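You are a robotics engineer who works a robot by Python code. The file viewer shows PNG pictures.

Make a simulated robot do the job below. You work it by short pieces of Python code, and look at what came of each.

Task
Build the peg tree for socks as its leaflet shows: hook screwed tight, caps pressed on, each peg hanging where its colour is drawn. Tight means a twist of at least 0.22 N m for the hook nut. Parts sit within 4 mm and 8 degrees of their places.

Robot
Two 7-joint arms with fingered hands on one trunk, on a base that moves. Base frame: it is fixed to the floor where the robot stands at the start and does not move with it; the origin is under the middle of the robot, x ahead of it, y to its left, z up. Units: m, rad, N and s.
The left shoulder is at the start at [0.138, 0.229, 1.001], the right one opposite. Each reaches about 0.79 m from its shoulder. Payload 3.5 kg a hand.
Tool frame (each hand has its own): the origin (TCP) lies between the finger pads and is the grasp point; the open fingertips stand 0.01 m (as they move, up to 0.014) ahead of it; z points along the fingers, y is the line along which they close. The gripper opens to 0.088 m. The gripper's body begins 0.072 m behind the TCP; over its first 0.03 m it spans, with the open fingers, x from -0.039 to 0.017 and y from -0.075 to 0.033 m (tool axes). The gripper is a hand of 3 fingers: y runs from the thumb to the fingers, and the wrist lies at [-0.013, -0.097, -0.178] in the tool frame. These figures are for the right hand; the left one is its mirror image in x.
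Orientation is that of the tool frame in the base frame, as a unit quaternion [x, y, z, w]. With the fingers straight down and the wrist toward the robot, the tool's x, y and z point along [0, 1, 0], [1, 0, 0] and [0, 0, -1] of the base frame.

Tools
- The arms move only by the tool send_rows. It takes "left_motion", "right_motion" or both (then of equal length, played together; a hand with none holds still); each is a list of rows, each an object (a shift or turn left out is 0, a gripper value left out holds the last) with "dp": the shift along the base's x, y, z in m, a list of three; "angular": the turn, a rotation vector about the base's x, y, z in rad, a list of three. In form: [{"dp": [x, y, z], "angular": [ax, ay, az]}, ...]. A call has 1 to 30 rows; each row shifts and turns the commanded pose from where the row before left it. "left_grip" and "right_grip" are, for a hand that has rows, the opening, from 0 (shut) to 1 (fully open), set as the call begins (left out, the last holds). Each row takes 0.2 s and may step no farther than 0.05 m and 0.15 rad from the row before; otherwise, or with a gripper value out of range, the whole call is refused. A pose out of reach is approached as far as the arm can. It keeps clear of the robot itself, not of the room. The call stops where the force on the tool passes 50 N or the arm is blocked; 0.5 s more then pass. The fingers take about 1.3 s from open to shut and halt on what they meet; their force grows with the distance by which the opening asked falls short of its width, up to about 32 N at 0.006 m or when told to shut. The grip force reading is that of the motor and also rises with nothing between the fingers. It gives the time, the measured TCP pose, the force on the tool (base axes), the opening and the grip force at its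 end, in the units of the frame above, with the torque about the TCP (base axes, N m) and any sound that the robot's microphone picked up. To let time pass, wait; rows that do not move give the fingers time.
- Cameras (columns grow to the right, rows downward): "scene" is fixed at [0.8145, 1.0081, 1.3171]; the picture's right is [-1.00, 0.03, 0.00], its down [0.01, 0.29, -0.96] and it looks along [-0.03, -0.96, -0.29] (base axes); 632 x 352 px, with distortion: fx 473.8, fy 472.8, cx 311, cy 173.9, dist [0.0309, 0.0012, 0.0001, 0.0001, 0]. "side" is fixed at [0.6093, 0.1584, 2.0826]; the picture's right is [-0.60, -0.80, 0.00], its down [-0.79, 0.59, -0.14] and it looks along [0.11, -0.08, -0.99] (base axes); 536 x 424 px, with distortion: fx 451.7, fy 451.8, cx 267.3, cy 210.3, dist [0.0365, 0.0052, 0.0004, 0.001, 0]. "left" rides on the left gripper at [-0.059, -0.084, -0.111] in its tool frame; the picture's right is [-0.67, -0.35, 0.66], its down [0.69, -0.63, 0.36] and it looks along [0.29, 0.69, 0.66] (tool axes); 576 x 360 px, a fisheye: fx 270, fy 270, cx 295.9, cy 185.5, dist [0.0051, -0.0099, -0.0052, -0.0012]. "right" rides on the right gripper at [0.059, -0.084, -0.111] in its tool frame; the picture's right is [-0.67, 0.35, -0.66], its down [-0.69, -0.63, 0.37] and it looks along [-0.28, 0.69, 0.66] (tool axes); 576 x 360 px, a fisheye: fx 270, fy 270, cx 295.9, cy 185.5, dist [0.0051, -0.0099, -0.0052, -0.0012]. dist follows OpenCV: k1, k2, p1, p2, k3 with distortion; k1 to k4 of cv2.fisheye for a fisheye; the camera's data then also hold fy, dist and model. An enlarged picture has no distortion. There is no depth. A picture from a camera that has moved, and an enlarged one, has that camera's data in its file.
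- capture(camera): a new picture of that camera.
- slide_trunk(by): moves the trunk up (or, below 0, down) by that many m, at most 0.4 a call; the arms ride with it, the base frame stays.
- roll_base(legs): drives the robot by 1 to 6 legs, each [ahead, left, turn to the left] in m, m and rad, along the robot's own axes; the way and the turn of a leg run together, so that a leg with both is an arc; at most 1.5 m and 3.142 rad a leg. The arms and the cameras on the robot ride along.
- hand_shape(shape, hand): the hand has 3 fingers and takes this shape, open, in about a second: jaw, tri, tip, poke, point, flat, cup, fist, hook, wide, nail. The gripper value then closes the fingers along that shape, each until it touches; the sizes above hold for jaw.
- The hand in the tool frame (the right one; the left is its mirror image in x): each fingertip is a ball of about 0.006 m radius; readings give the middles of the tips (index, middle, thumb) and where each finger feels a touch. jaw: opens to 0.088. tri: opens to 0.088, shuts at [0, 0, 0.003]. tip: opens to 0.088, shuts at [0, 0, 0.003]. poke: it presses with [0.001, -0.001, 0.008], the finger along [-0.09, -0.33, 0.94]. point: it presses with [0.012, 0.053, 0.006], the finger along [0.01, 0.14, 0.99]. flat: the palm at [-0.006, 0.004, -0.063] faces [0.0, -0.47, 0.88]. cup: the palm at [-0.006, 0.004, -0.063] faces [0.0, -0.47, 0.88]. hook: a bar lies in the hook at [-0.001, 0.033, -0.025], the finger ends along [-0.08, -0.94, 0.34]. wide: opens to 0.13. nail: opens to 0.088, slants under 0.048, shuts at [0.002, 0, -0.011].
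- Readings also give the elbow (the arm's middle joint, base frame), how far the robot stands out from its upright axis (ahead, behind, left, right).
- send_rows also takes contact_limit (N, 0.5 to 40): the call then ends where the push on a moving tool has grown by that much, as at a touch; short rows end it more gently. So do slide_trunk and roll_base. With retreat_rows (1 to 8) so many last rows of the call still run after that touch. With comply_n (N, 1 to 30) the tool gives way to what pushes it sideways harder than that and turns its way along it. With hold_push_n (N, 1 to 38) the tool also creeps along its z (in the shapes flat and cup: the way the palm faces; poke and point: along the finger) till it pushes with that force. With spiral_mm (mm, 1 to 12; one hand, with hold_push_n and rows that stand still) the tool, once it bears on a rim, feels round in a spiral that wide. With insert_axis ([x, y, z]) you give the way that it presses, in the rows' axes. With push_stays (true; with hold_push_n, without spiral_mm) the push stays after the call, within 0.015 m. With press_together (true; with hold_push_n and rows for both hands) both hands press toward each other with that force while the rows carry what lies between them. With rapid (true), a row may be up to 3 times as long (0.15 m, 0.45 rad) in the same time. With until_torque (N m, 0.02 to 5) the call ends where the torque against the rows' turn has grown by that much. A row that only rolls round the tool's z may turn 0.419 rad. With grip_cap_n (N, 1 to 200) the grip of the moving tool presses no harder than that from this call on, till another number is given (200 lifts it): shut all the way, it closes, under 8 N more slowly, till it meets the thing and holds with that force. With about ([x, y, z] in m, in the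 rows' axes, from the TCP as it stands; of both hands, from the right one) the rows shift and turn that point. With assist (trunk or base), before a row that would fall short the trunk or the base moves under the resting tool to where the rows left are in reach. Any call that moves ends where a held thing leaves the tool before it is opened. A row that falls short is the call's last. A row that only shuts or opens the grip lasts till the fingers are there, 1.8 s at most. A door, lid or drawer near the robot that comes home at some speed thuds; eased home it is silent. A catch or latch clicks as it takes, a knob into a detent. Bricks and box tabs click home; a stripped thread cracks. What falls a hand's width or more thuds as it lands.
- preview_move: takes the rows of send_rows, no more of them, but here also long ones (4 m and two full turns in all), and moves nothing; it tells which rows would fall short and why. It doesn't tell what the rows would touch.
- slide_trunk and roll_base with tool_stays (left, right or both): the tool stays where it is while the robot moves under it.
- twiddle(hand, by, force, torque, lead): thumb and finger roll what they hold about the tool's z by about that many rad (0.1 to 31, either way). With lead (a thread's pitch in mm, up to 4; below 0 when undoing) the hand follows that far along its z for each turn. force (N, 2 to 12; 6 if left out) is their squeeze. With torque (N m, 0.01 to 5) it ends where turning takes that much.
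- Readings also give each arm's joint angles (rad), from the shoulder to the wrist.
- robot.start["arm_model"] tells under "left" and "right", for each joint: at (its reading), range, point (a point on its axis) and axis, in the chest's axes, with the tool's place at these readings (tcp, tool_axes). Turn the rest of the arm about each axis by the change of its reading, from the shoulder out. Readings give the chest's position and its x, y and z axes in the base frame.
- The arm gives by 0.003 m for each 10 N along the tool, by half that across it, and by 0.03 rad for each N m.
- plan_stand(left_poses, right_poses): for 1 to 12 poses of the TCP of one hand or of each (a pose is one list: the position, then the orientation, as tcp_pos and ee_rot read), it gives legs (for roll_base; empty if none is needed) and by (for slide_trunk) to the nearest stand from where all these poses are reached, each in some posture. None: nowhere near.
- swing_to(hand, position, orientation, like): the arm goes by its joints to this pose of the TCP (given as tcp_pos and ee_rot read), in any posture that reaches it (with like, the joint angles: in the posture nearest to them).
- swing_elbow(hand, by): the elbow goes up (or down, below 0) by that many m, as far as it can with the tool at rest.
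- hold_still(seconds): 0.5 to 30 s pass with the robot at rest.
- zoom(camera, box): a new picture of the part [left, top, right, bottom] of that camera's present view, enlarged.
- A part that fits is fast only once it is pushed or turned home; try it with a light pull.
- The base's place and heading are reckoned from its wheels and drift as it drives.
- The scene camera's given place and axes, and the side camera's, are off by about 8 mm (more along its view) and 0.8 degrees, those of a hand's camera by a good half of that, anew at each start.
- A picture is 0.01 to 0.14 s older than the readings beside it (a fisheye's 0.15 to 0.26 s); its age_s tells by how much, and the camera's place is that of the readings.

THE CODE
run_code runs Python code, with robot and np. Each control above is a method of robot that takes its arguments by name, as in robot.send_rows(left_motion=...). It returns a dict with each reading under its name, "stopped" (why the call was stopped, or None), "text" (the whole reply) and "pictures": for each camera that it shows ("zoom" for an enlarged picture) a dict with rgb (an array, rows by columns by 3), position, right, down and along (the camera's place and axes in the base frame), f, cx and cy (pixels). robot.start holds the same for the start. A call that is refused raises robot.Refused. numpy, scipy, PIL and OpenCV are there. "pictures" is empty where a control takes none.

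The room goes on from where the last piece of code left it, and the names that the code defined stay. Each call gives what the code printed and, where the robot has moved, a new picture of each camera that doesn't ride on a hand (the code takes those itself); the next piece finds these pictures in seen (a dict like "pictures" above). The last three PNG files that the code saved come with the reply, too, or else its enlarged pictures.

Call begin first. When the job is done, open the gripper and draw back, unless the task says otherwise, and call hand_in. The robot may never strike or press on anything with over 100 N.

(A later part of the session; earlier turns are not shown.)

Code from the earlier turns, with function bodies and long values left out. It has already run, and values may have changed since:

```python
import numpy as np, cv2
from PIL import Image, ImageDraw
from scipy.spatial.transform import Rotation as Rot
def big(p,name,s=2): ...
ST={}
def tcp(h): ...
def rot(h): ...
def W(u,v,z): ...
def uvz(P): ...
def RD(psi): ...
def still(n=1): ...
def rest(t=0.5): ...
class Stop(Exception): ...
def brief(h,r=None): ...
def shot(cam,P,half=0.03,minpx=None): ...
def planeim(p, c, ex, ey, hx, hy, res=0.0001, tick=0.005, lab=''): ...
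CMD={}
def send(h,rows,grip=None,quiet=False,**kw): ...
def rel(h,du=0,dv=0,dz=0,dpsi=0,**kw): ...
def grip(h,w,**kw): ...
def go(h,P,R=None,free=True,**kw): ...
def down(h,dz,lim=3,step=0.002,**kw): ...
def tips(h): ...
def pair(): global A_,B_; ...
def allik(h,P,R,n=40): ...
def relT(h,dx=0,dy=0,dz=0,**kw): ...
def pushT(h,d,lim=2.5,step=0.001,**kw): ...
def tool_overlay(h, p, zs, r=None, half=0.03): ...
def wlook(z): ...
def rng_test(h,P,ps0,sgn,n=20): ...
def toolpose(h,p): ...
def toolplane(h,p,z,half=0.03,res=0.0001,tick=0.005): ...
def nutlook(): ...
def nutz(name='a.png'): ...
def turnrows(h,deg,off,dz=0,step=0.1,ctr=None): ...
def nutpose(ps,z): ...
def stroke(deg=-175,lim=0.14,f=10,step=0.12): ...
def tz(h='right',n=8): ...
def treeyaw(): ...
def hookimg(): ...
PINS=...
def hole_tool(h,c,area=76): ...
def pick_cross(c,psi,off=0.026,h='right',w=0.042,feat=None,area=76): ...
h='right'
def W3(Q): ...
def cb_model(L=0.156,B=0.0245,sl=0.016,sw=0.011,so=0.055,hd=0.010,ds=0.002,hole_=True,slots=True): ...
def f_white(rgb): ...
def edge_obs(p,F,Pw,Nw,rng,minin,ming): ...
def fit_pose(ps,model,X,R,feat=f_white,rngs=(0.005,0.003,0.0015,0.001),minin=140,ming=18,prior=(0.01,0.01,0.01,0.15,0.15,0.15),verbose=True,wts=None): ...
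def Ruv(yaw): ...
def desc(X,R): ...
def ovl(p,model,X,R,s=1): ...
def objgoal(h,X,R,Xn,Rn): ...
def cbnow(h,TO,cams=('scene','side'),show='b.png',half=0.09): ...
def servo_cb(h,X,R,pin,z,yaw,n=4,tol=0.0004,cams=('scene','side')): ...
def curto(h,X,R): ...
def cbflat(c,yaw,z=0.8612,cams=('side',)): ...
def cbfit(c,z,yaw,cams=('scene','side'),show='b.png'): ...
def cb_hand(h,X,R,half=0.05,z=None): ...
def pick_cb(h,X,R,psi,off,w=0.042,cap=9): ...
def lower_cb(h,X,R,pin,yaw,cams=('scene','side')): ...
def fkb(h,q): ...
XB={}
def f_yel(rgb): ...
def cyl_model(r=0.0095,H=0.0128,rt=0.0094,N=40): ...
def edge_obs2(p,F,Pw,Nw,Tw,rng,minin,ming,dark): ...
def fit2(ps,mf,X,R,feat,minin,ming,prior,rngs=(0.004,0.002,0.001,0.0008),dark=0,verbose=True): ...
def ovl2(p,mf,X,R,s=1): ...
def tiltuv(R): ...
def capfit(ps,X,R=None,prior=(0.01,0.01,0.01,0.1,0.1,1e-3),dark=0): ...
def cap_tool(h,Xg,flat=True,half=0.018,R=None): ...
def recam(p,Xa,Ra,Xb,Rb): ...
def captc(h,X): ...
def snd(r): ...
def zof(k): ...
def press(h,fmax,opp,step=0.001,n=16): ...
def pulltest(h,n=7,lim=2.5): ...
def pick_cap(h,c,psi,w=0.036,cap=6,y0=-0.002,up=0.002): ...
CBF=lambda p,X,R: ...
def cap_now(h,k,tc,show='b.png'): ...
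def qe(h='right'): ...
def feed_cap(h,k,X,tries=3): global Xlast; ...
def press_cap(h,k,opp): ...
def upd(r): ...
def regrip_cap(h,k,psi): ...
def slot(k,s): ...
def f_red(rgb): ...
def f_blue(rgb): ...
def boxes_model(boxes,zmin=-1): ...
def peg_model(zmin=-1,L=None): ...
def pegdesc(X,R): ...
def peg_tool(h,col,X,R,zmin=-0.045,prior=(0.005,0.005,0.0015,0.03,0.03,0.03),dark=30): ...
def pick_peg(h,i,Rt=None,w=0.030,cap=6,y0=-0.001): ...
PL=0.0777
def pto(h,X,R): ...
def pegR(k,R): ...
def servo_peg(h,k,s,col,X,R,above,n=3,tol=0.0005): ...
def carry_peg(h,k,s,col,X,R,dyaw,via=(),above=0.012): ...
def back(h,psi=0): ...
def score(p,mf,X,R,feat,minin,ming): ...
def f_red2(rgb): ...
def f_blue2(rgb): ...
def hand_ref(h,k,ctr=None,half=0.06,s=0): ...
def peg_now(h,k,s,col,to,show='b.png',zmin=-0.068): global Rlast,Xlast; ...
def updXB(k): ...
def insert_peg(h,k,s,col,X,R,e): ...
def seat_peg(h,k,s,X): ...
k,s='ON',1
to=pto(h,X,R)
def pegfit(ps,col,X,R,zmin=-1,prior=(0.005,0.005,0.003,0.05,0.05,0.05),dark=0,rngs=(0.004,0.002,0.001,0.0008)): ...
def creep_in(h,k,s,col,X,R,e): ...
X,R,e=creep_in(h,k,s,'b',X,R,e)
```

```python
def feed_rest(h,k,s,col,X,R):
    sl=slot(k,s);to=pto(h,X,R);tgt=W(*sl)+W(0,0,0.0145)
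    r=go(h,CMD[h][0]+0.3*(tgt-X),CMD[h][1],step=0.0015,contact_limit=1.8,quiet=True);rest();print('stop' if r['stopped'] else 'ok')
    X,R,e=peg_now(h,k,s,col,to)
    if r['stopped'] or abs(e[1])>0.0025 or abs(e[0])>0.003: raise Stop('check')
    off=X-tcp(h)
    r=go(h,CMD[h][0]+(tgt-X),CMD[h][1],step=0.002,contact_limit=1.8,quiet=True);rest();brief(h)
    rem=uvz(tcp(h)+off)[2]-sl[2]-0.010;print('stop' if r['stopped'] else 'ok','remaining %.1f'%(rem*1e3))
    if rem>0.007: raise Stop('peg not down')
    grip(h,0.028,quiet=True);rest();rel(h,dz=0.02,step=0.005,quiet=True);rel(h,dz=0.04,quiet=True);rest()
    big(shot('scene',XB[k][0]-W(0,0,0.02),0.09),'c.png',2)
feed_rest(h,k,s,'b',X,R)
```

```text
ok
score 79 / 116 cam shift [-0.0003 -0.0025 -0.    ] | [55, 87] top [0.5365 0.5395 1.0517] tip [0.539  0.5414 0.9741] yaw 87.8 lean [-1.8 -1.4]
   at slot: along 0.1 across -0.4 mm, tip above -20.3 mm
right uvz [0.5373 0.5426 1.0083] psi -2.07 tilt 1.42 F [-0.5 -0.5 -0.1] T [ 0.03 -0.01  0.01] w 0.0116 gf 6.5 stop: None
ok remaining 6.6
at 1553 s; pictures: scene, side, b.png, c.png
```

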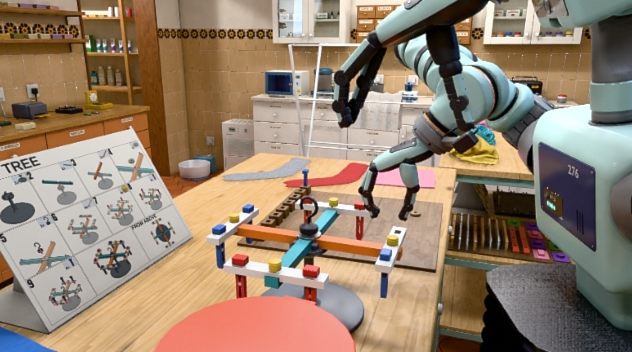

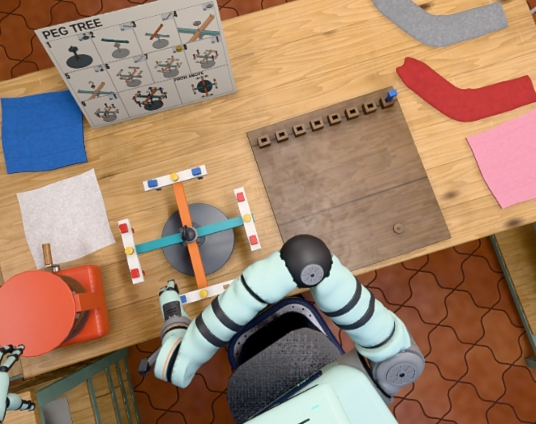

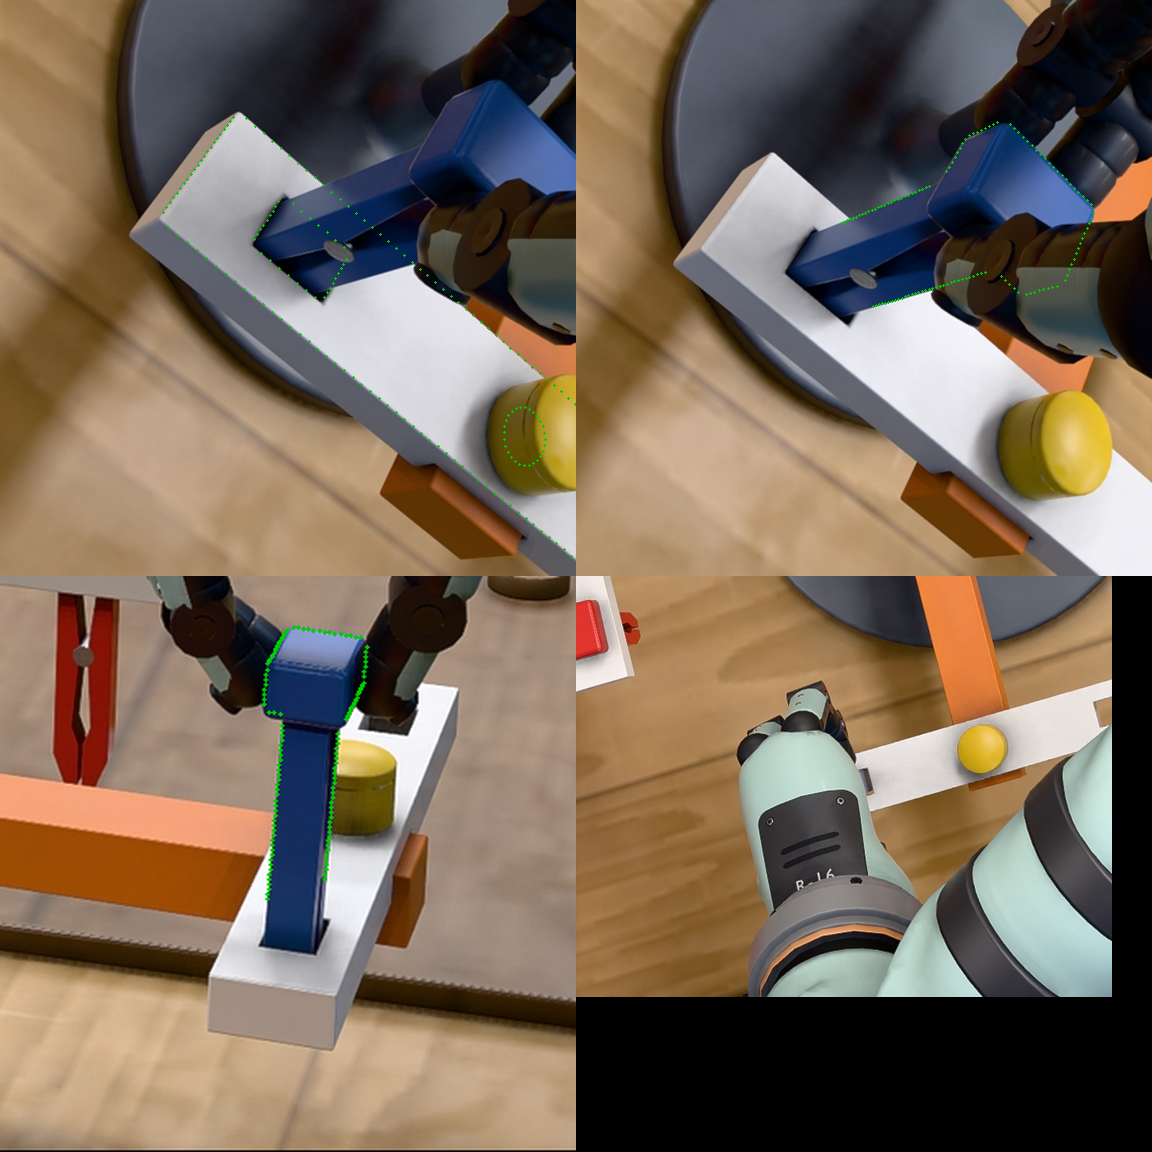

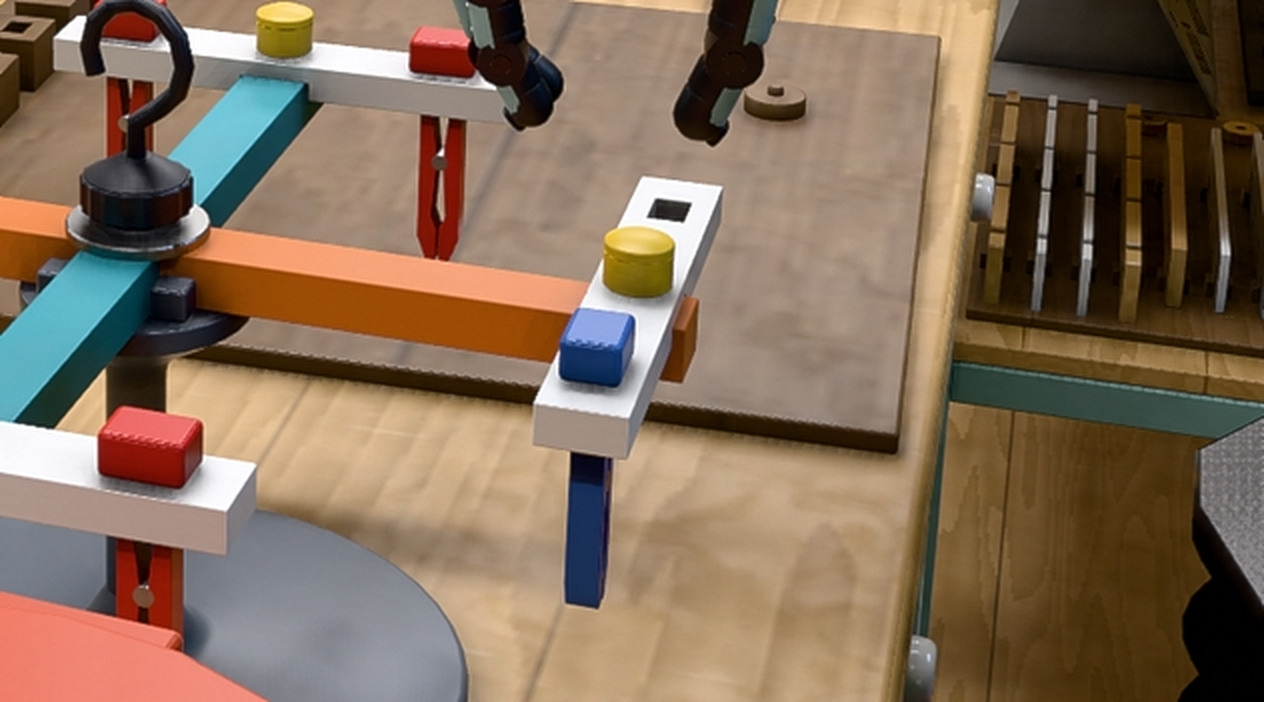

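```python
rel(h,dz=0.03,quiet=True);go(h,W(0.60,0.33,1.10),CMD[h][1],quiet=True)
back(h);rest();qe();updXB('ON')
X,R=pick_peg(h,7);qe()
k,s='ON',-1
X,R,e=carry_peg(h,k,s,'b',X,R,0,via=[(0.59,0.36,1.105)])
X,R,e=servo_peg(h,k,s,'b',X,R,0.004)
```

```text
q [ 1.56  1.52 -1.22  1.83  1.66 -1.43  1.44] elbow [ 0.506 -0.072  1.201]
n [213, 230] med res mm 0.098 | ON c [0.5356 0.4862 0.9943] yaw 87.34 pitch(+x up) -0.15 roll(+y up) 0.06
[89] top [ 0.8778 -0.1415  0.9267] tip [ 0.8762 -0.1407  0.849 ] yaw 90.1 lean [ 1.2 -0.6]
   in tool [ 0.0016 -0.0009  0.0213]
[79] top [ 0.8761 -0.1411  0.9271] tip [ 0.8751 -0.1399  0.8494] yaw 90.4 lean [ 0.8 -0.9]
   in tool [ 0.0005 -0.0017 -0.0025]
   err [-0.0007  0.      0.0008] tcp [ 0.8776 -0.1418  0.9235]
   tips [[0.0084, 0.0117, 0.0033], [-0.0069, 0.0125, 0.0033], [0.0008, -0.0113, 0.0028]] touch [[0.0069, 0.0081, 0.0026], [-0.0069, 0.0087, 0.0026], [-0.001, -0.0073, 0.0023]] w 0.0109 gf 6.2
right uvz [ 0.8776 -0.1419  0.9235] psi -0.09 tilt 0.11 F [ 0.2 -0.2  0.4] T [ 0.03 -0.01  0.01] w 0.0109 gf 6.2 stop: None
right uvz [ 0.8783 -0.1413  0.957 ] psi -0.09 tilt 0.11 F [ 0.3 -0.1 -0.5] T [-0.   -0.02 -0.01] w 0.0083 gf 5.7 stop: None
[85] top [ 0.8778 -0.141   0.9602] tip [ 0.8778 -0.1389  0.8826] yaw 93.9 lean [-0.  -1.6]
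   in tool [ 0.0003 -0.     -0.0011]
q [ 1.21  1.52 -1.14  0.86  2.13 -1.    0.11] elbow [ 0.498 -0.089  1.151]
[0.5335 0.4309 1.0809] -6.6157536275340645
q [ 2.43  0.72 -1.56  2.13  2.31 -1.93  2.82] elbow [0.526 0.173 1.349]
score 102 / 118 cam shift [-0.0006 -0.0009 -0.    ] | [97, 102] top [0.5334 0.429  1.083 ] tip [0.5321 0.4269 1.0053] yaw 86.8 lean [1.  1.5]
   at slot: along -4.4 across 0.7 mm, tip above 10.9 mm
score 98 / 118 cam shift [-0.0013 -0.0011 -0.    ] | [99, 119] top [0.534  0.4316 1.0761] tip [0.5342 0.4318 0.9984] yaw 86.7 lean [-0.2 -0.1]
   at slot: along 0.6 across -1.2 mm, tip above 3.9 mm
score 97 / 118 cam shift [ 0.0002 -0.0023  0.    ] | [98, 125] top [0.5323 0.4314 1.0755] tip [0.5327 0.4315 0.9978] yaw 86.4 lean [-0.3 -0.1]
   at slot: along 0.2 across 0.4 mm, tip above 3.3 mm
at 1589 s; pictures: scene, side, a.png, b.png
```

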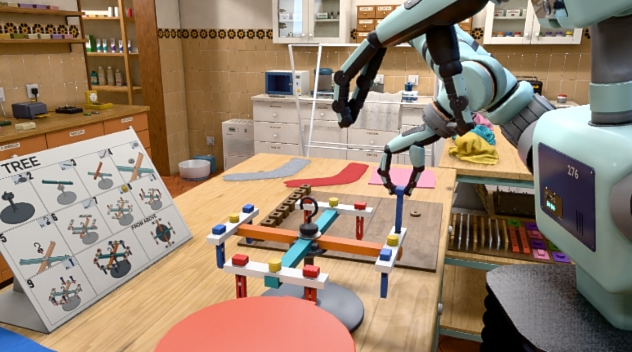

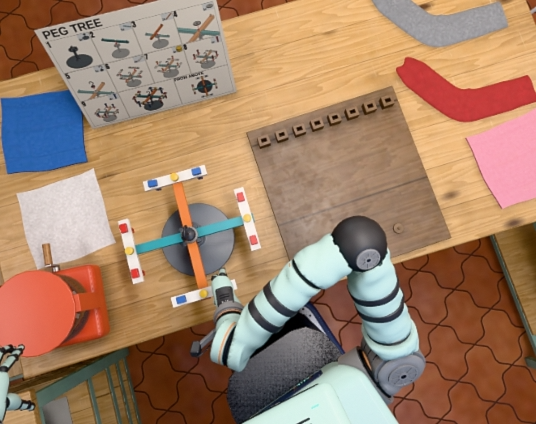

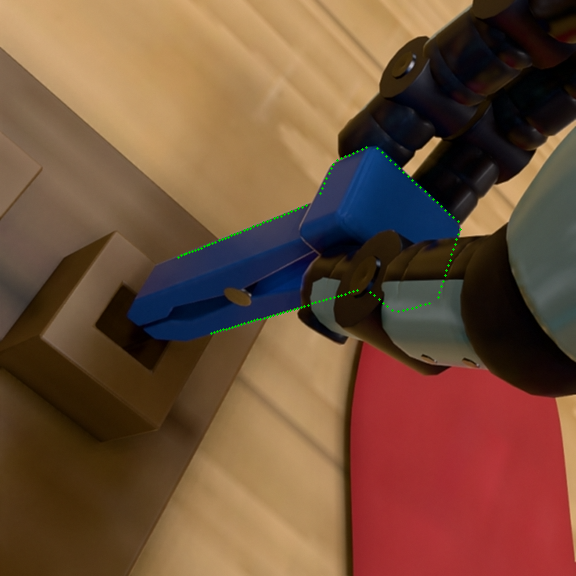

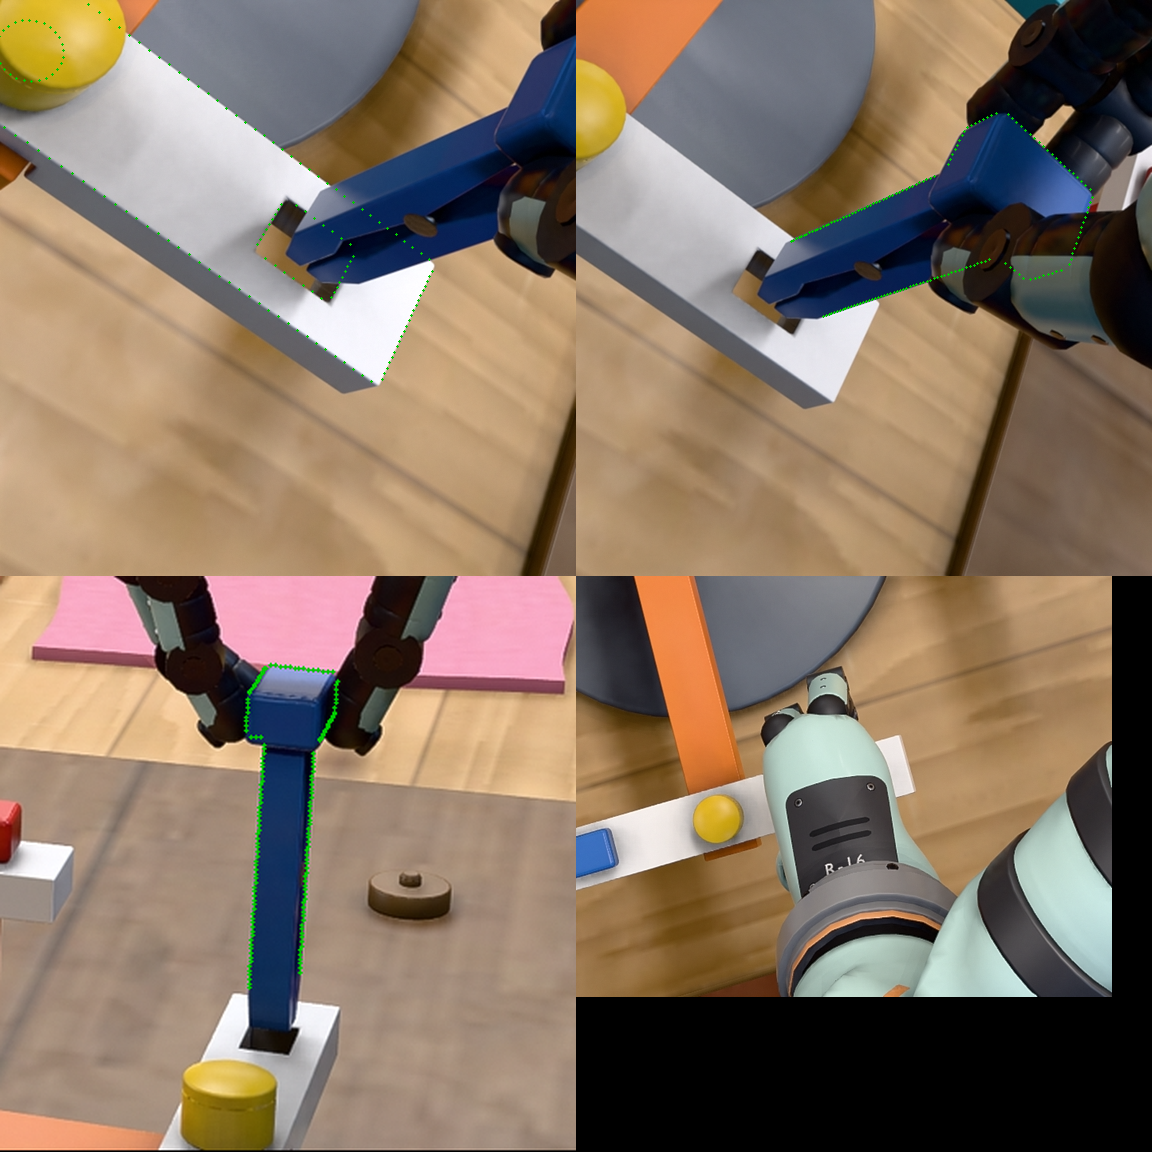

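```python
X,R,e=creep_in(h,k,s,'b',X,R,e)
assert uvz(X+R.apply([0,0,-PL]))[2]-slot(k,s)[2]<-0.002
feed_rest(h,k,s,'b',X,R)
```

```text
score 97 / 118 cam shift [ 0.0005 -0.0015  0.    ] | [97, 121] top [0.5333 0.4309 1.0737] tip [0.5336 0.4308 0.996 ] yaw 86.4 lean [-0.2  0.1]
   at slot: along -0.5 across -0.6 mm, tip above 1.5 mm
score 91 / 118 cam shift [ 0.0001 -0.0008 -0.    ] | [89, 126] top [0.533  0.4313 1.0713] tip [0.5332 0.4311 0.9936] yaw 86.3 lean [-0.2  0.2]
   at slot: along -0.2 across -0.2 mm, tip above -0.9 mm
score 84 / 118 cam shift [-0.002  -0.0016 -0.    ] | [85, 131] top [0.5327 0.4315 1.0689] tip [0.5306 0.4306 0.9912] yaw 85.6 lean [1.6 0.6]
   at slot: along -0.7 across 2.3 mm, tip above -3.3 mm
ok
score 75 / 118 cam shift [ 0.0009 -0.0009 -0.    ] | [54, 87] top [0.5331 0.4321 1.0503] tip [0.5301 0.4325 0.9726] yaw 85.6 lean [ 2.2 -0.3]
   at slot: along 1.0 across 2.2 mm, tip above -21.8 mm
right uvz [0.5312 0.4336 1.0065] psi -5.94 tilt 0.73 F [0.9 0.1 0.6] T [ 0.01 -0.01  0.  ] w 0.0105 gf 6.2 stop: None
ok remaining 4.5
at 1607 s; pictures: scene, side, b.png, c.png
```

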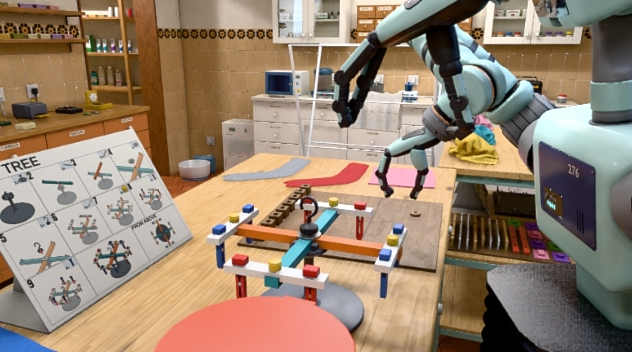

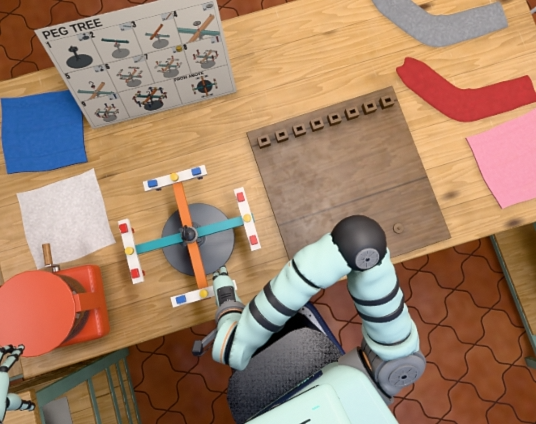

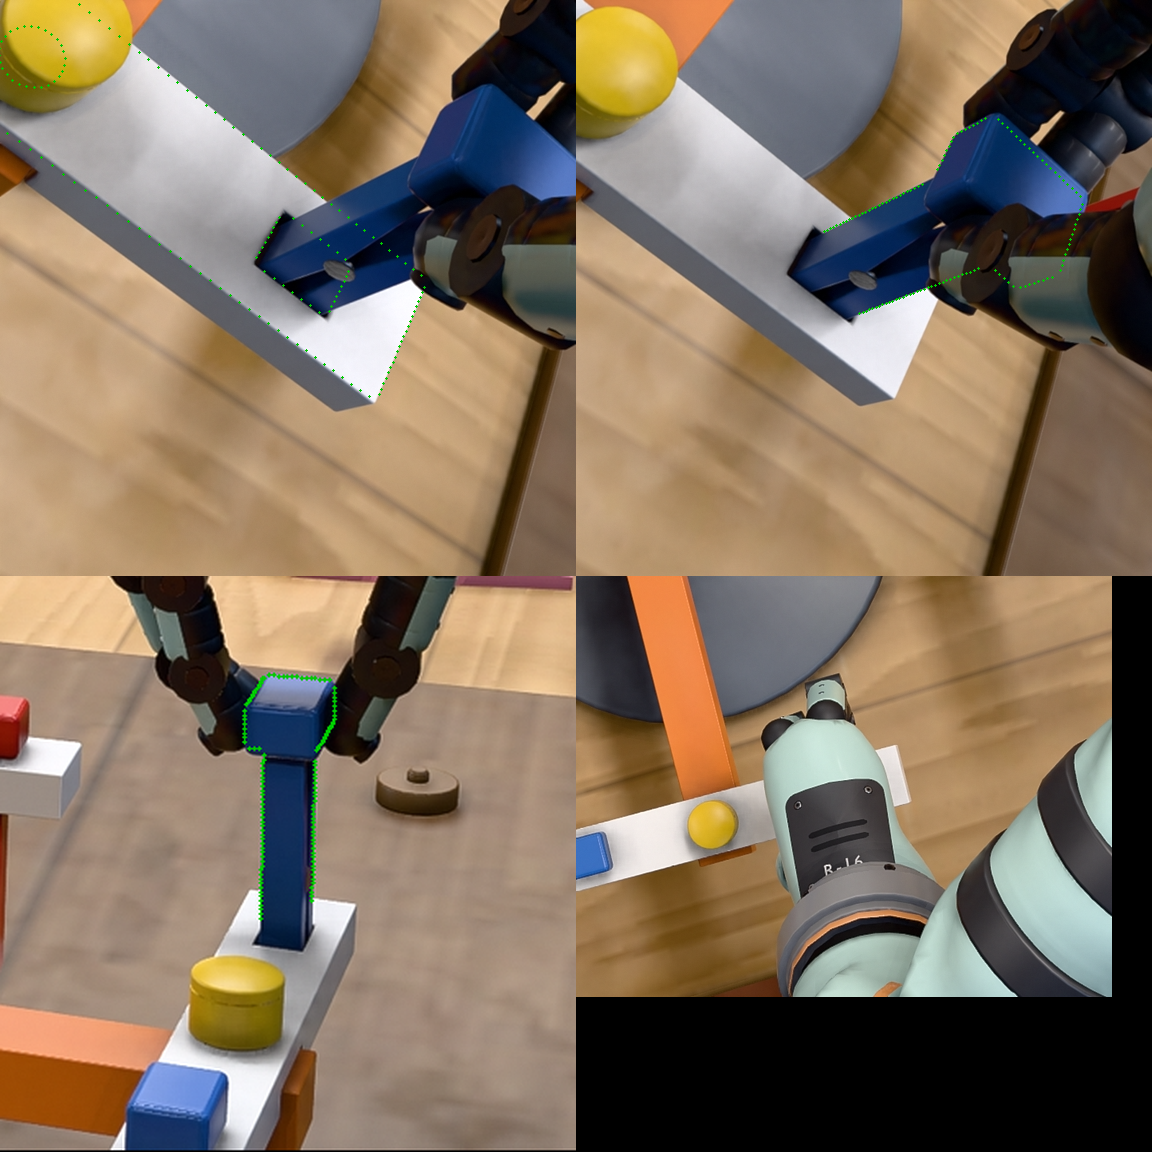

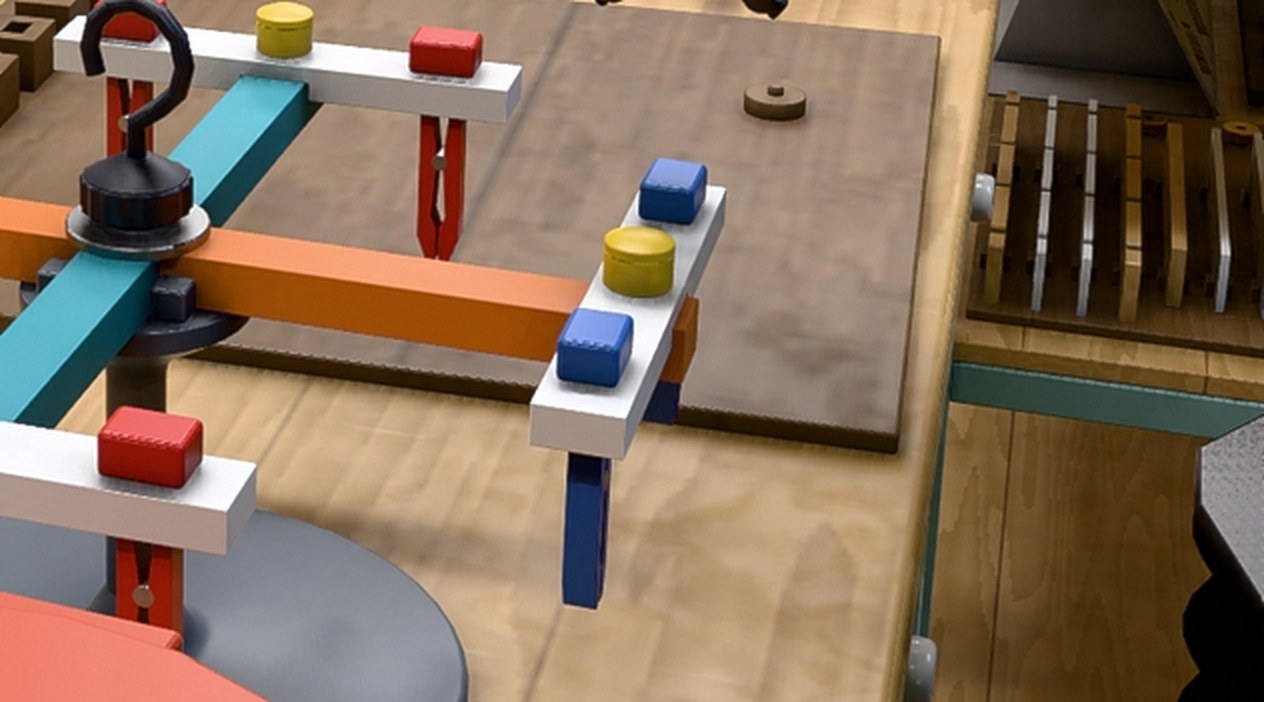

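```python
def wrapsnd(name):
    f=getattr(robot,name)
    def g(*a,**kw):
        r=f(*a,**kw)
        try:
            s_=snd(r)
            if s_: print('   [SOUND in %s]'%name,s_)
        except Exception: pass
        return r
    try: setattr(robot,name,g)
    except Exception as ex: print('cannot wrap',name,ex)
wrapsnd('capture');wrapsnd('zoom')
def test_cap(h,k,psi):
    pin=PINS[k];Rt=RD(psi);Pg=W(pin[0],pin[1],0.9943)-Rt.apply([0,-0.001,0.0112])
    go(h,Pg+W(0,0,0.05),Rt,quiet=True,grip=0.036/0.088);go(h,Pg+W(0,0,0.024),Rt,quiet=True,step=0.01);rest()
    t,X,R,p=cap_tool(h,W(pin[0],pin[1],0.9943))
    if np.hypot(t[0],t[1])>0.006: raise Stop('check')
    relT(h,dx=t[0]+0.0003,dy=t[1]+0.0005,quiet=True,pad=1);r=down(h,0.024,1.5,0.002,quiet=True);rest();brief(h)
    send(h,still(1),grip=0,grip_cap_n=6,quiet=True);send(h,still(4),quiet=True);tips(h)
    z0=uvz(tcp(h))[2];ok=False
    for i in range(9):
        F=uvz(np.array(ST['right_mean force']));d=np.clip(F[:2]*0.0002,-0.0005,0.0005)
        rel(h,du=d[0],dv=d[1],dz=0.0007 if i>0 else 0,quiet=True,pad=4);F=uvz(np.array(ST['right_mean force']));print('  ',np.round(uvz(tcp(h)),4),np.round(F,1))
        if F[2]<-1.8: ok=True;break
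        if uvz(tcp(h))[2]-z0>0.004: break
    psc=shot('scene',W(*pin),0.02);d=uvz(psc['position'])-pin;d[2]=0;d/=np.linalg.norm(d)
    im=planeim(psc,pin,[-d[1],d[0],0],[0,0,1],0.028,0.028,res=0.0001,tick=0.005,lab=k);im.save('c.png')
    print(k,'holds' if ok else 'LOOSE?');return ok
def leave_cap(h):
    rel(h,dz=-0.0012,quiet=True);grip(h,0.036,quiet=True);rest();rel(h,dz=0.025,step=0.008,quiet=True);rel(h,dz=0.06,quiet=True)
ok=test_cap(h,'ON',12)
```

```text
n [65] res 0.02 | cap bottom [0.537  0.4876 0.9932] lean [ 0. -0.]
   in tool [0.0023 0.0004 0.0379]
right uvz [0.5373 0.4877 1.0051] psi 11.81 tilt 0.16 F [ 0.4 -0.6 -0.9] T [ 0.03 -0.03  0.  ] w 0.0355 gf 0.0 stop: None
   tips [[0.0069, 0.008, 0.003], [-0.0068, 0.0086, 0.0033], [0.0002, -0.0155, 0.0031]] touch [[0.0045, 0.0064, 0.0074], [-0.0054, 0.0049, 0.0042], [-0.0013, -0.0124, 0.0026]] w 0.0108 gf 4.3
   [0.5371 0.4877 1.0055] [-0.3  0.4  1.8]
   [0.5369 0.4878 1.0058] [-0.2  0.1 -1.1]
   [0.5369 0.4878 1.0059] [-0.8 -0.2 -2.9]
ON holds
at 1620 s; pictures: scene, side, c.png
```

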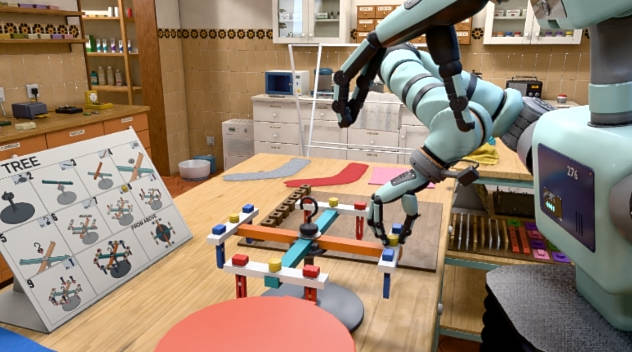

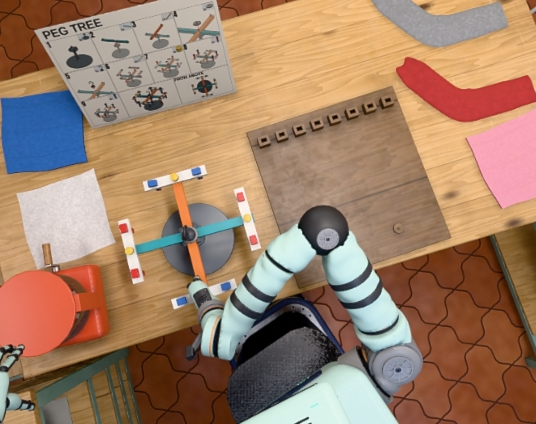

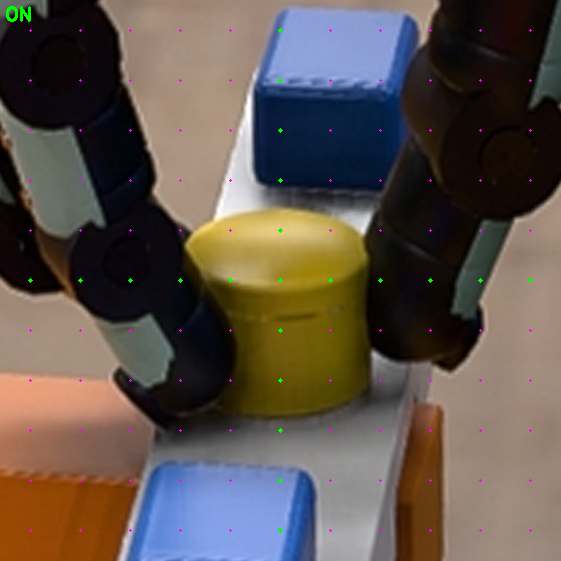

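```python
leave_cap(h)
def test_cap(h,k,psi):
    pin=PINS[k];Rt=RD(psi);Pg=W(pin[0],pin[1],0.9943)-Rt.apply([0,-0.001,0.0128])
    go(h,Pg+W(0,0,0.09),Rt,quiet=True,grip=0.036/0.088);go(h,Pg+W(0,0,0.024),Rt,quiet=True,step=0.015);rest()
    t,X,R,p=cap_tool(h,W(pin[0],pin[1],0.9943))
    if np.hypot(t[0],t[1])>0.006: raise Stop('check')
    relT(h,dx=t[0]+0.0003,dy=t[1]+0.0005,quiet=True,pad=1);r=down(h,0.024,1.5,0.002,quiet=True);rest();brief(h)
    if uvz(tcp(h))[2]>1.0095: raise Stop('too high')
    send(h,still(1),grip=0,grip_cap_n=6,quiet=True);send(h,still(4),quiet=True);tips(h)
    z0=uvz(tcp(h))[2];ok=False
    for i in range(9):
        F=uvz(np.array(ST['right_mean force']));d=np.clip(F[:2]*0.0002,-0.0005,0.0005)
        rel(h,du=d[0],dv=d[1],dz=0.0007 if i>0 else 0,quiet=True,pad=4);F=uvz(np.array(ST['right_mean force']));print('  ',np.round(uvz(tcp(h)),4),np.round(F,1))
        if F[2]<-1.8: ok=True;break
        if uvz(tcp(h))[2]-z0>0.004: break
    psc=shot('scene',W(*pin),0.02);d=uvz(psc['position'])-pin;d[2]=0;d/=np.linalg.norm(d)
    im=planeim(psc,pin,[-d[1],d[0],0],[0,0,1],0.028,0.028,res=0.0001,tick=0.005,lab=k);im.save('c.png')
    print(k,'holds' if ok else 'LOOSE?');return ok
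go(h,W(0.62,0.36,1.11),RD(12),quiet=True);go(h,W(0.78,0.38,1.11),RD(5),quiet=True);qe()
ok=test_cap(h,'OF',5)
```

```text
q [ 1.91  0.94 -1.27  1.56  1.84 -1.81  1.77] elbow [0.586 0.089 1.236]
n [58] res 0.02 | cap bottom [0.8263 0.4713 0.9926] lean [0. 0.]
   in tool [-0.0011  0.001   0.0393]
right uvz [0.8264 0.4697 1.0083] psi 4.90 tilt 0.16 F [-0.3  0.4  0.1] T [-0.01  0.01  0.01] w 0.0352 gf 0.0 stop: None
   tips [[0.0081, 0.0081, 0.0044], [-0.0071, 0.0082, 0.0027], [0.0003, -0.0165, 0.0019]] touch [[0.0059, 0.0055, 0.0032], [-0.0053, 0.0045, 0.0021], [-0.0002, -0.0119, 0.0015]] w 0.0099 gf 4.8
   [0.8276 0.4706 1.0078] [0.1 0.2 0.2]
   [0.8273 0.47   1.0076] [ 1.   0.1 -0.2]
   [0.8265 0.4699 1.008 ] [ 0.5  0.5 -1.8]
   [0.8266 0.4702 1.0084] [ 1.  -0.6 -4.5]
OF holds
at 1642 s; pictures: scene, side, c.png
```

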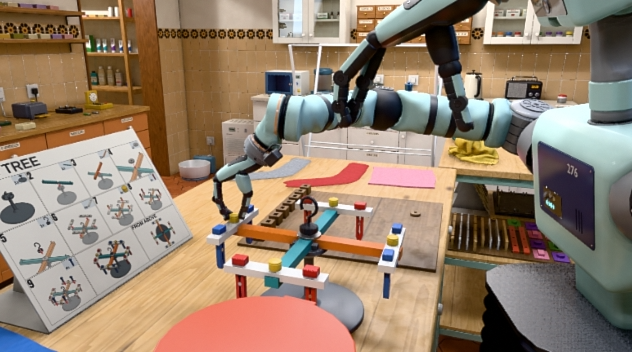

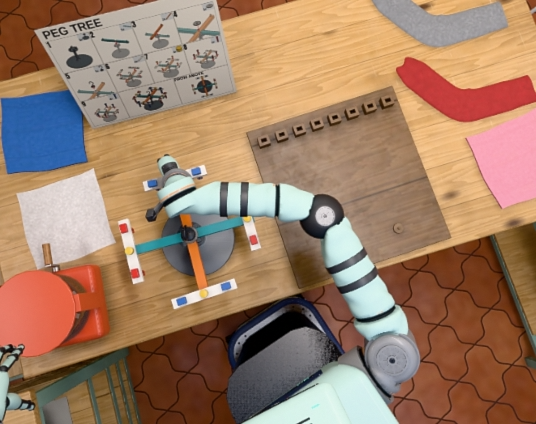

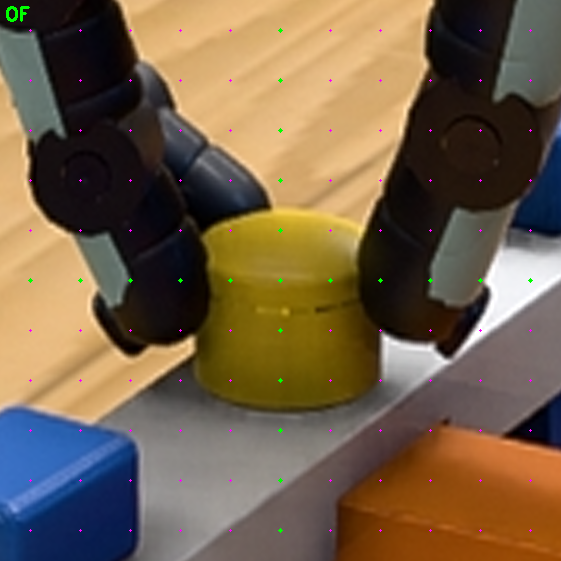

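```python
leave_cap(h)
go(h,W(0.76,0.33,1.10),RD(80),quiet=True)
ok=test_cap(h,'TR',82);Image.open('c.png').save('a.png')
if ok:
    leave_cap(h);go(h,W(0.70,0.35,1.11),RD(70),quiet=True);go(h,W(0.69,0.60,1.11),RD(70),quiet=True);qe()
    ok=test_cap(h,'TL',75)
```

```text
n [68] res 0.01 | cap bottom [0.6726 0.3349 0.9927] lean [-0.  0.]
   in tool [-0.0004  0.0022  0.0403]
right uvz [0.6707 0.3357 1.007 ] psi 82.42 tilt 0.32 F [0.  0.6 0.7] T [-0.03 -0.01  0.  ] w 0.0361 gf 0.2 stop: None
   tips [[0.0083, 0.009, 0.0041], [-0.0082, 0.0103, 0.0033], [-0.0002, -0.0159, 0.0032]] touch [[0.006, 0.005, 0.0029], [-0.0047, 0.006, 0.0022], [0.0007, -0.0108, 0.0025]] w 0.0107 gf 6.3
   [0.6708 0.3361 1.0064] [-0.1 -1.7  0.2]
   [0.6719 0.3359 1.0074] [-1.1 -1.5  0. ]
   [0.6718 0.336  1.0074] [-0.7 -1.3 -0. ]
   [0.6717 0.3356 1.0077] [-0.6 -1.3 -1.8]
TR holds
q [ 1.91  0.41 -1.02  1.09  1.95 -1.49  0.57] elbow [0.582 0.244 1.197]
n [74] res 0.00 | cap bottom [0.6894 0.6254 0.9933] lean [ 0. -0.]
   in tool [-0.0015  0.0029  0.0403]
right uvz [0.6882 0.6256 1.0059] psi 74.84 tilt 0.26 F [ 0.6  0.2 -0.8] T [-0.04 -0.01  0.  ] w 0.0344 gf 0.1 stop: None
   tips [[0.0068, 0.0097, 0.0026], [-0.0074, 0.0099, 0.0042], [0.0004, -0.0139, 0.0033]] touch [[0.0039, 0.0063, 0.003], [-0.0044, 0.0072, 0.0037], [0.0002, -0.0106, 0.0028]] w 0.0097 gf 6.6
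   [0.6881 0.6254 1.0057] [-0.4 -2.6  0.3]
   [0.688 0.625 1.006] [ 0.7 -1.  -0.2]
   [0.6884 0.6251 1.0061] [-0.5 -1.7 -0.7]
   [0.688  0.6252 1.0078] [-0.6 -1.5 -1.7]
   [0.6881 0.6253 1.0076] [-0.7 -1.4 -1.9]
TL holds
at 1688 s; pictures: scene, side, a.png, c.png
```

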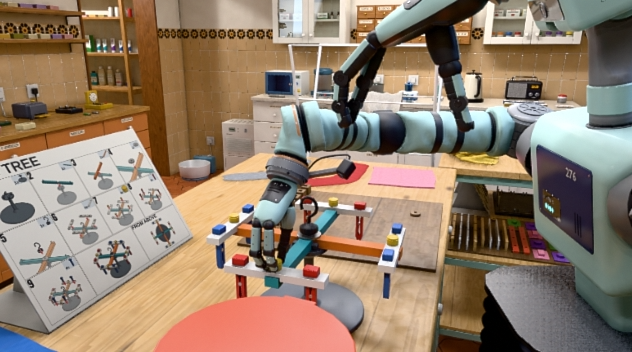

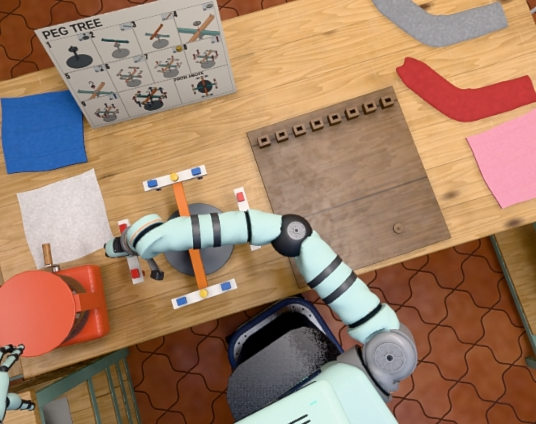

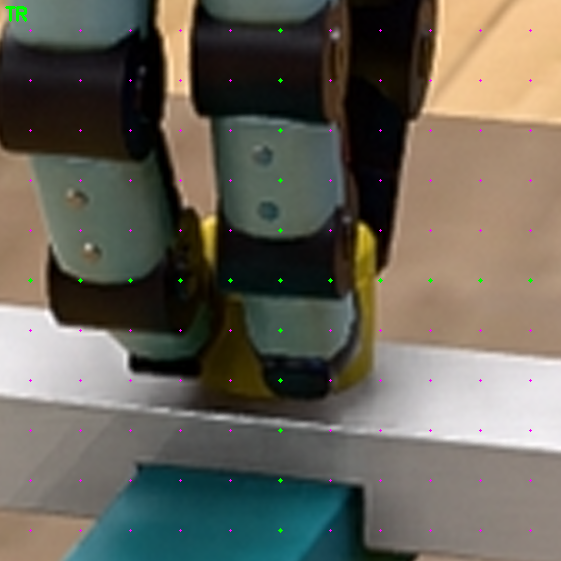

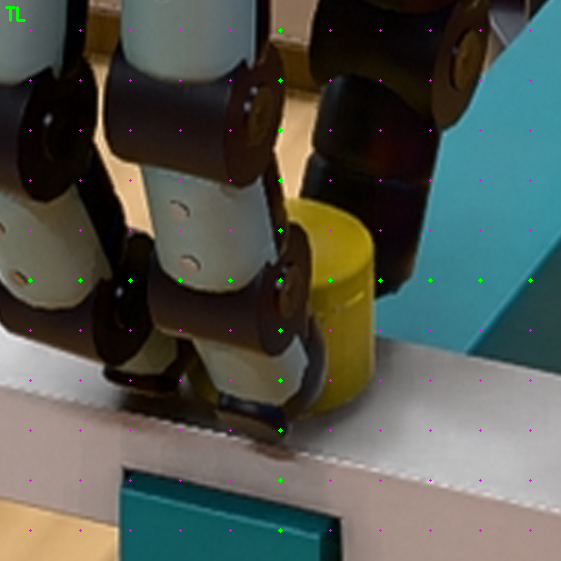

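```python
def pull_more(h,n=10):
    z0=uvz(tcp(h))[2]
    for i in range(n):
        F=uvz(np.array(ST['right_mean force']));d=np.clip(F[:2]*0.0004,-0.0007,0.0007);lat=np.hypot(F[0],F[1])
        rel(h,du=d[0],dv=d[1],dz=0.0005 if F[2]>-2.5 else 0,quiet=True,pad=4);F=uvz(np.array(ST['right_mean force']));lat=np.hypot(F[0],F[1]);print('  ',np.round(uvz(tcp(h)),4),np.round(F,1))
        if F[2]<-2.4 and -F[2]>2.5*lat or F[2]<-4: return True
        if uvz(tcp(h))[2]-z0>0.003: return False
    return None
ok=pull_more(h);print('TL',ok)
if ok:
    rel(h,dz=-0.0008,quiet=True);leave_cap(h);rel(h,dz=0.02,quiet=True);go(h,W(0.70,0.35,1.11),RD(75),quiet=True)
    test_cap(h,'TR',82);ok=pull_more(h);print('TR',ok)
```

```text
[0.688  0.6247 1.008 ] [-0.4  0.4 -2.6]
TL True
n [66] res 0.00 | cap bottom [0.6734 0.3353 0.9928] lean [-0.  0.]
   in tool [-0.0017  0.0027  0.0395]
right uvz [0.6743 0.3363 1.008 ] psi 82.40 tilt 0.23 F [-0.  -0.2  0.2] T [ 0.01  0.01 -0.01] w 0.0338 gf 0.0 stop: None
   tips [[0.0086, 0.0079, 0.0041], [-0.0084, 0.0068, 0.0027], [-0.0006, -0.0171, 0.0019]] touch [[0.0071, 0.0041, 0.0039], [-0.007, 0.0032, 0.0027], [0.0003, -0.0124, 0.0023]] w 0.0093 gf 4.7
   [0.674  0.3366 1.0081] [ 0.8  1.8 -0. ]
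   [0.6754 0.3368 1.0072] [0.1 0.3 0.4]
   [0.6755 0.3368 1.0072] [ 0.1  0.2 -0. ]
   [0.675  0.337  1.0075] [ 1.4  0.  -2. ]
TR holds
   [0.6745 0.3362 1.0088] [-0.4  0.4 -2.3]
   [0.6745 0.3362 1.0088] [-0.5  0.7 -2.5]
TR True
at 1714 s; pictures: scene, side, c.png
```

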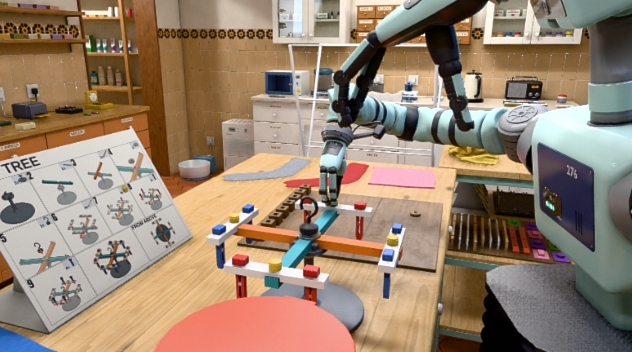

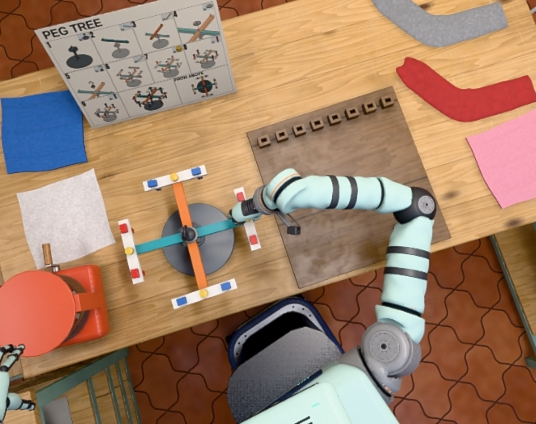

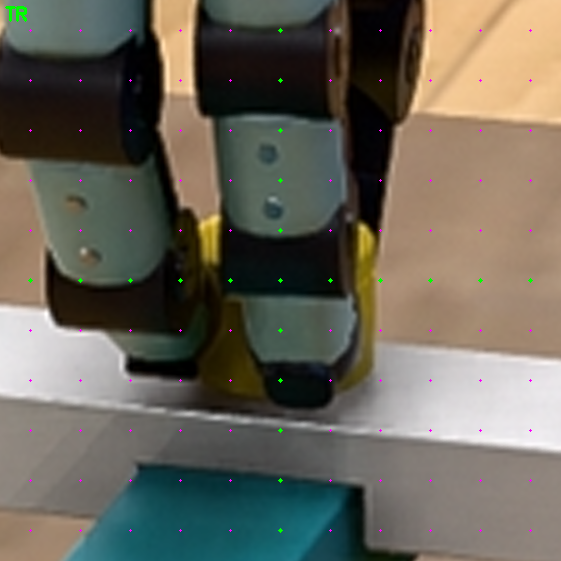

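```python
rel(h,dz=-0.0008,quiet=True);leave_cap(h)
go(h,W(0.72,0.15,1.08),RD(60),quiet=True);go(h,W(0.72,0.08,1.03),RD(30),quiet=True);rest();qe()
def survey():
    global PEGPOS
    for k_ in XB: updXB(k_)
    print('treeyaw',treeyaw())
    PEGPOS={}
    for k_ in XB:
        col='r' if k_[0]=='T' else 'b'
        for s_ in(1,-1):
            Xg=W(*slot(k_,s_))+W(0,0,0.010);ps=[shot(c_,Xg-W(0,0,0.02),0.04) for c_ in('scene','side')]
            print(k_,s_,np.round(slot(k_,s_),4),end=' ')
            PEGPOS[k_,s_]=pegfit(ps,col,Xg,XB[k_][1],zmin=-0.066,prior=(0.002,0.002,0.002,0.01,0.01,0.01),rngs=(0.002,0.001,0.0008))
survey();pair()
```

```text
q [ 0.87  1.96 -0.66  1.98  2.08 -0.97  0.42] elbow [ 0.395 -0.13   1.23 ]
n [153, 176] med res mm 0.098 | TL c [0.6861 0.6222 0.994 ] yaw -2.32 pitch(+x up) -0.12 roll(+y up) -0.41
n [152, 196] med res mm 0.071 | TR c [0.6719 0.334  0.9944] yaw -1.89 pitch(+x up) -0.11 roll(+y up) -1.10
n [135, 193] med res mm 0.060 | OF c [0.8228 0.4704 0.994 ] yaw 87.55 pitch(+x up) -0.11 roll(+y up) -0.15
n [167, 198] med res mm 0.061 | ON c [0.5343 0.4859 0.9943] yaw 89.68 pitch(+x up) -0.12 roll(+y up) -0.05
treeyaw [<PIL.Image.Image image mode=RGB size=301x301 at 0x7FA8E820FE30>, <PIL.Image.Image image mode=RGB size=301x301 at 0x7FA8E820EC10>, <PIL.Image.Image image mode=RGB size=301x301 at 0x7FA8E820EF30>]
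TL 1 [0.741  0.6199 0.9939] [121, 55] top [0.7414 0.6206 1.0059] tip [0.7416 0.6203 0.9282] yaw -2.8 lean [-0.1  0.2]
TL -1 [0.6311 0.6244 0.9941] [72, 72] top [0.631  0.6242 1.0065] tip [0.631  0.6236 0.9288] yaw -3.6 lean [0.  0.5]
TR 1 [0.7268 0.3322 0.9943] [65, 66] top [0.7256 0.3329 1.0076] tip [0.7248 0.3368 0.9301] yaw -2.2 lean [ 0.6 -2.9]
TR -1 [0.6169 0.3358 0.9945] [127, 72] top [0.6172 0.3361 1.0063] tip [0.6177 0.3329 0.9287] yaw -1.3 lean [-0.4  2.4]
OF 1 [0.8252 0.5253 0.9939] [120, 35] top [0.8249 0.525  1.0057] tip [0.8245 0.5255 0.928 ] yaw 85.5 lean [ 0.3 -0.4]
OF -1 [0.8205 0.4154 0.9941] [59, 59] top [0.8199 0.4158 1.0059] tip [0.8197 0.416  0.9282] yaw 87.2 lean [ 0.1 -0.2]
ON 1 [0.5346 0.5409 0.9942] [107, 52] top [0.5348 0.5403 1.0056] tip [0.5353 0.5361 0.9281] yaw 90.2 lean [-0.3  3.1]
ON -1 [0.534  0.4309 0.9944] [51, 80] top [0.5346 0.4315 1.0066] tip [0.5329 0.4338 0.929 ] yaw 88.9 lean [ 1.2 -1.7]
at 1723 s; pictures: scene, side, b.png, c.png
```

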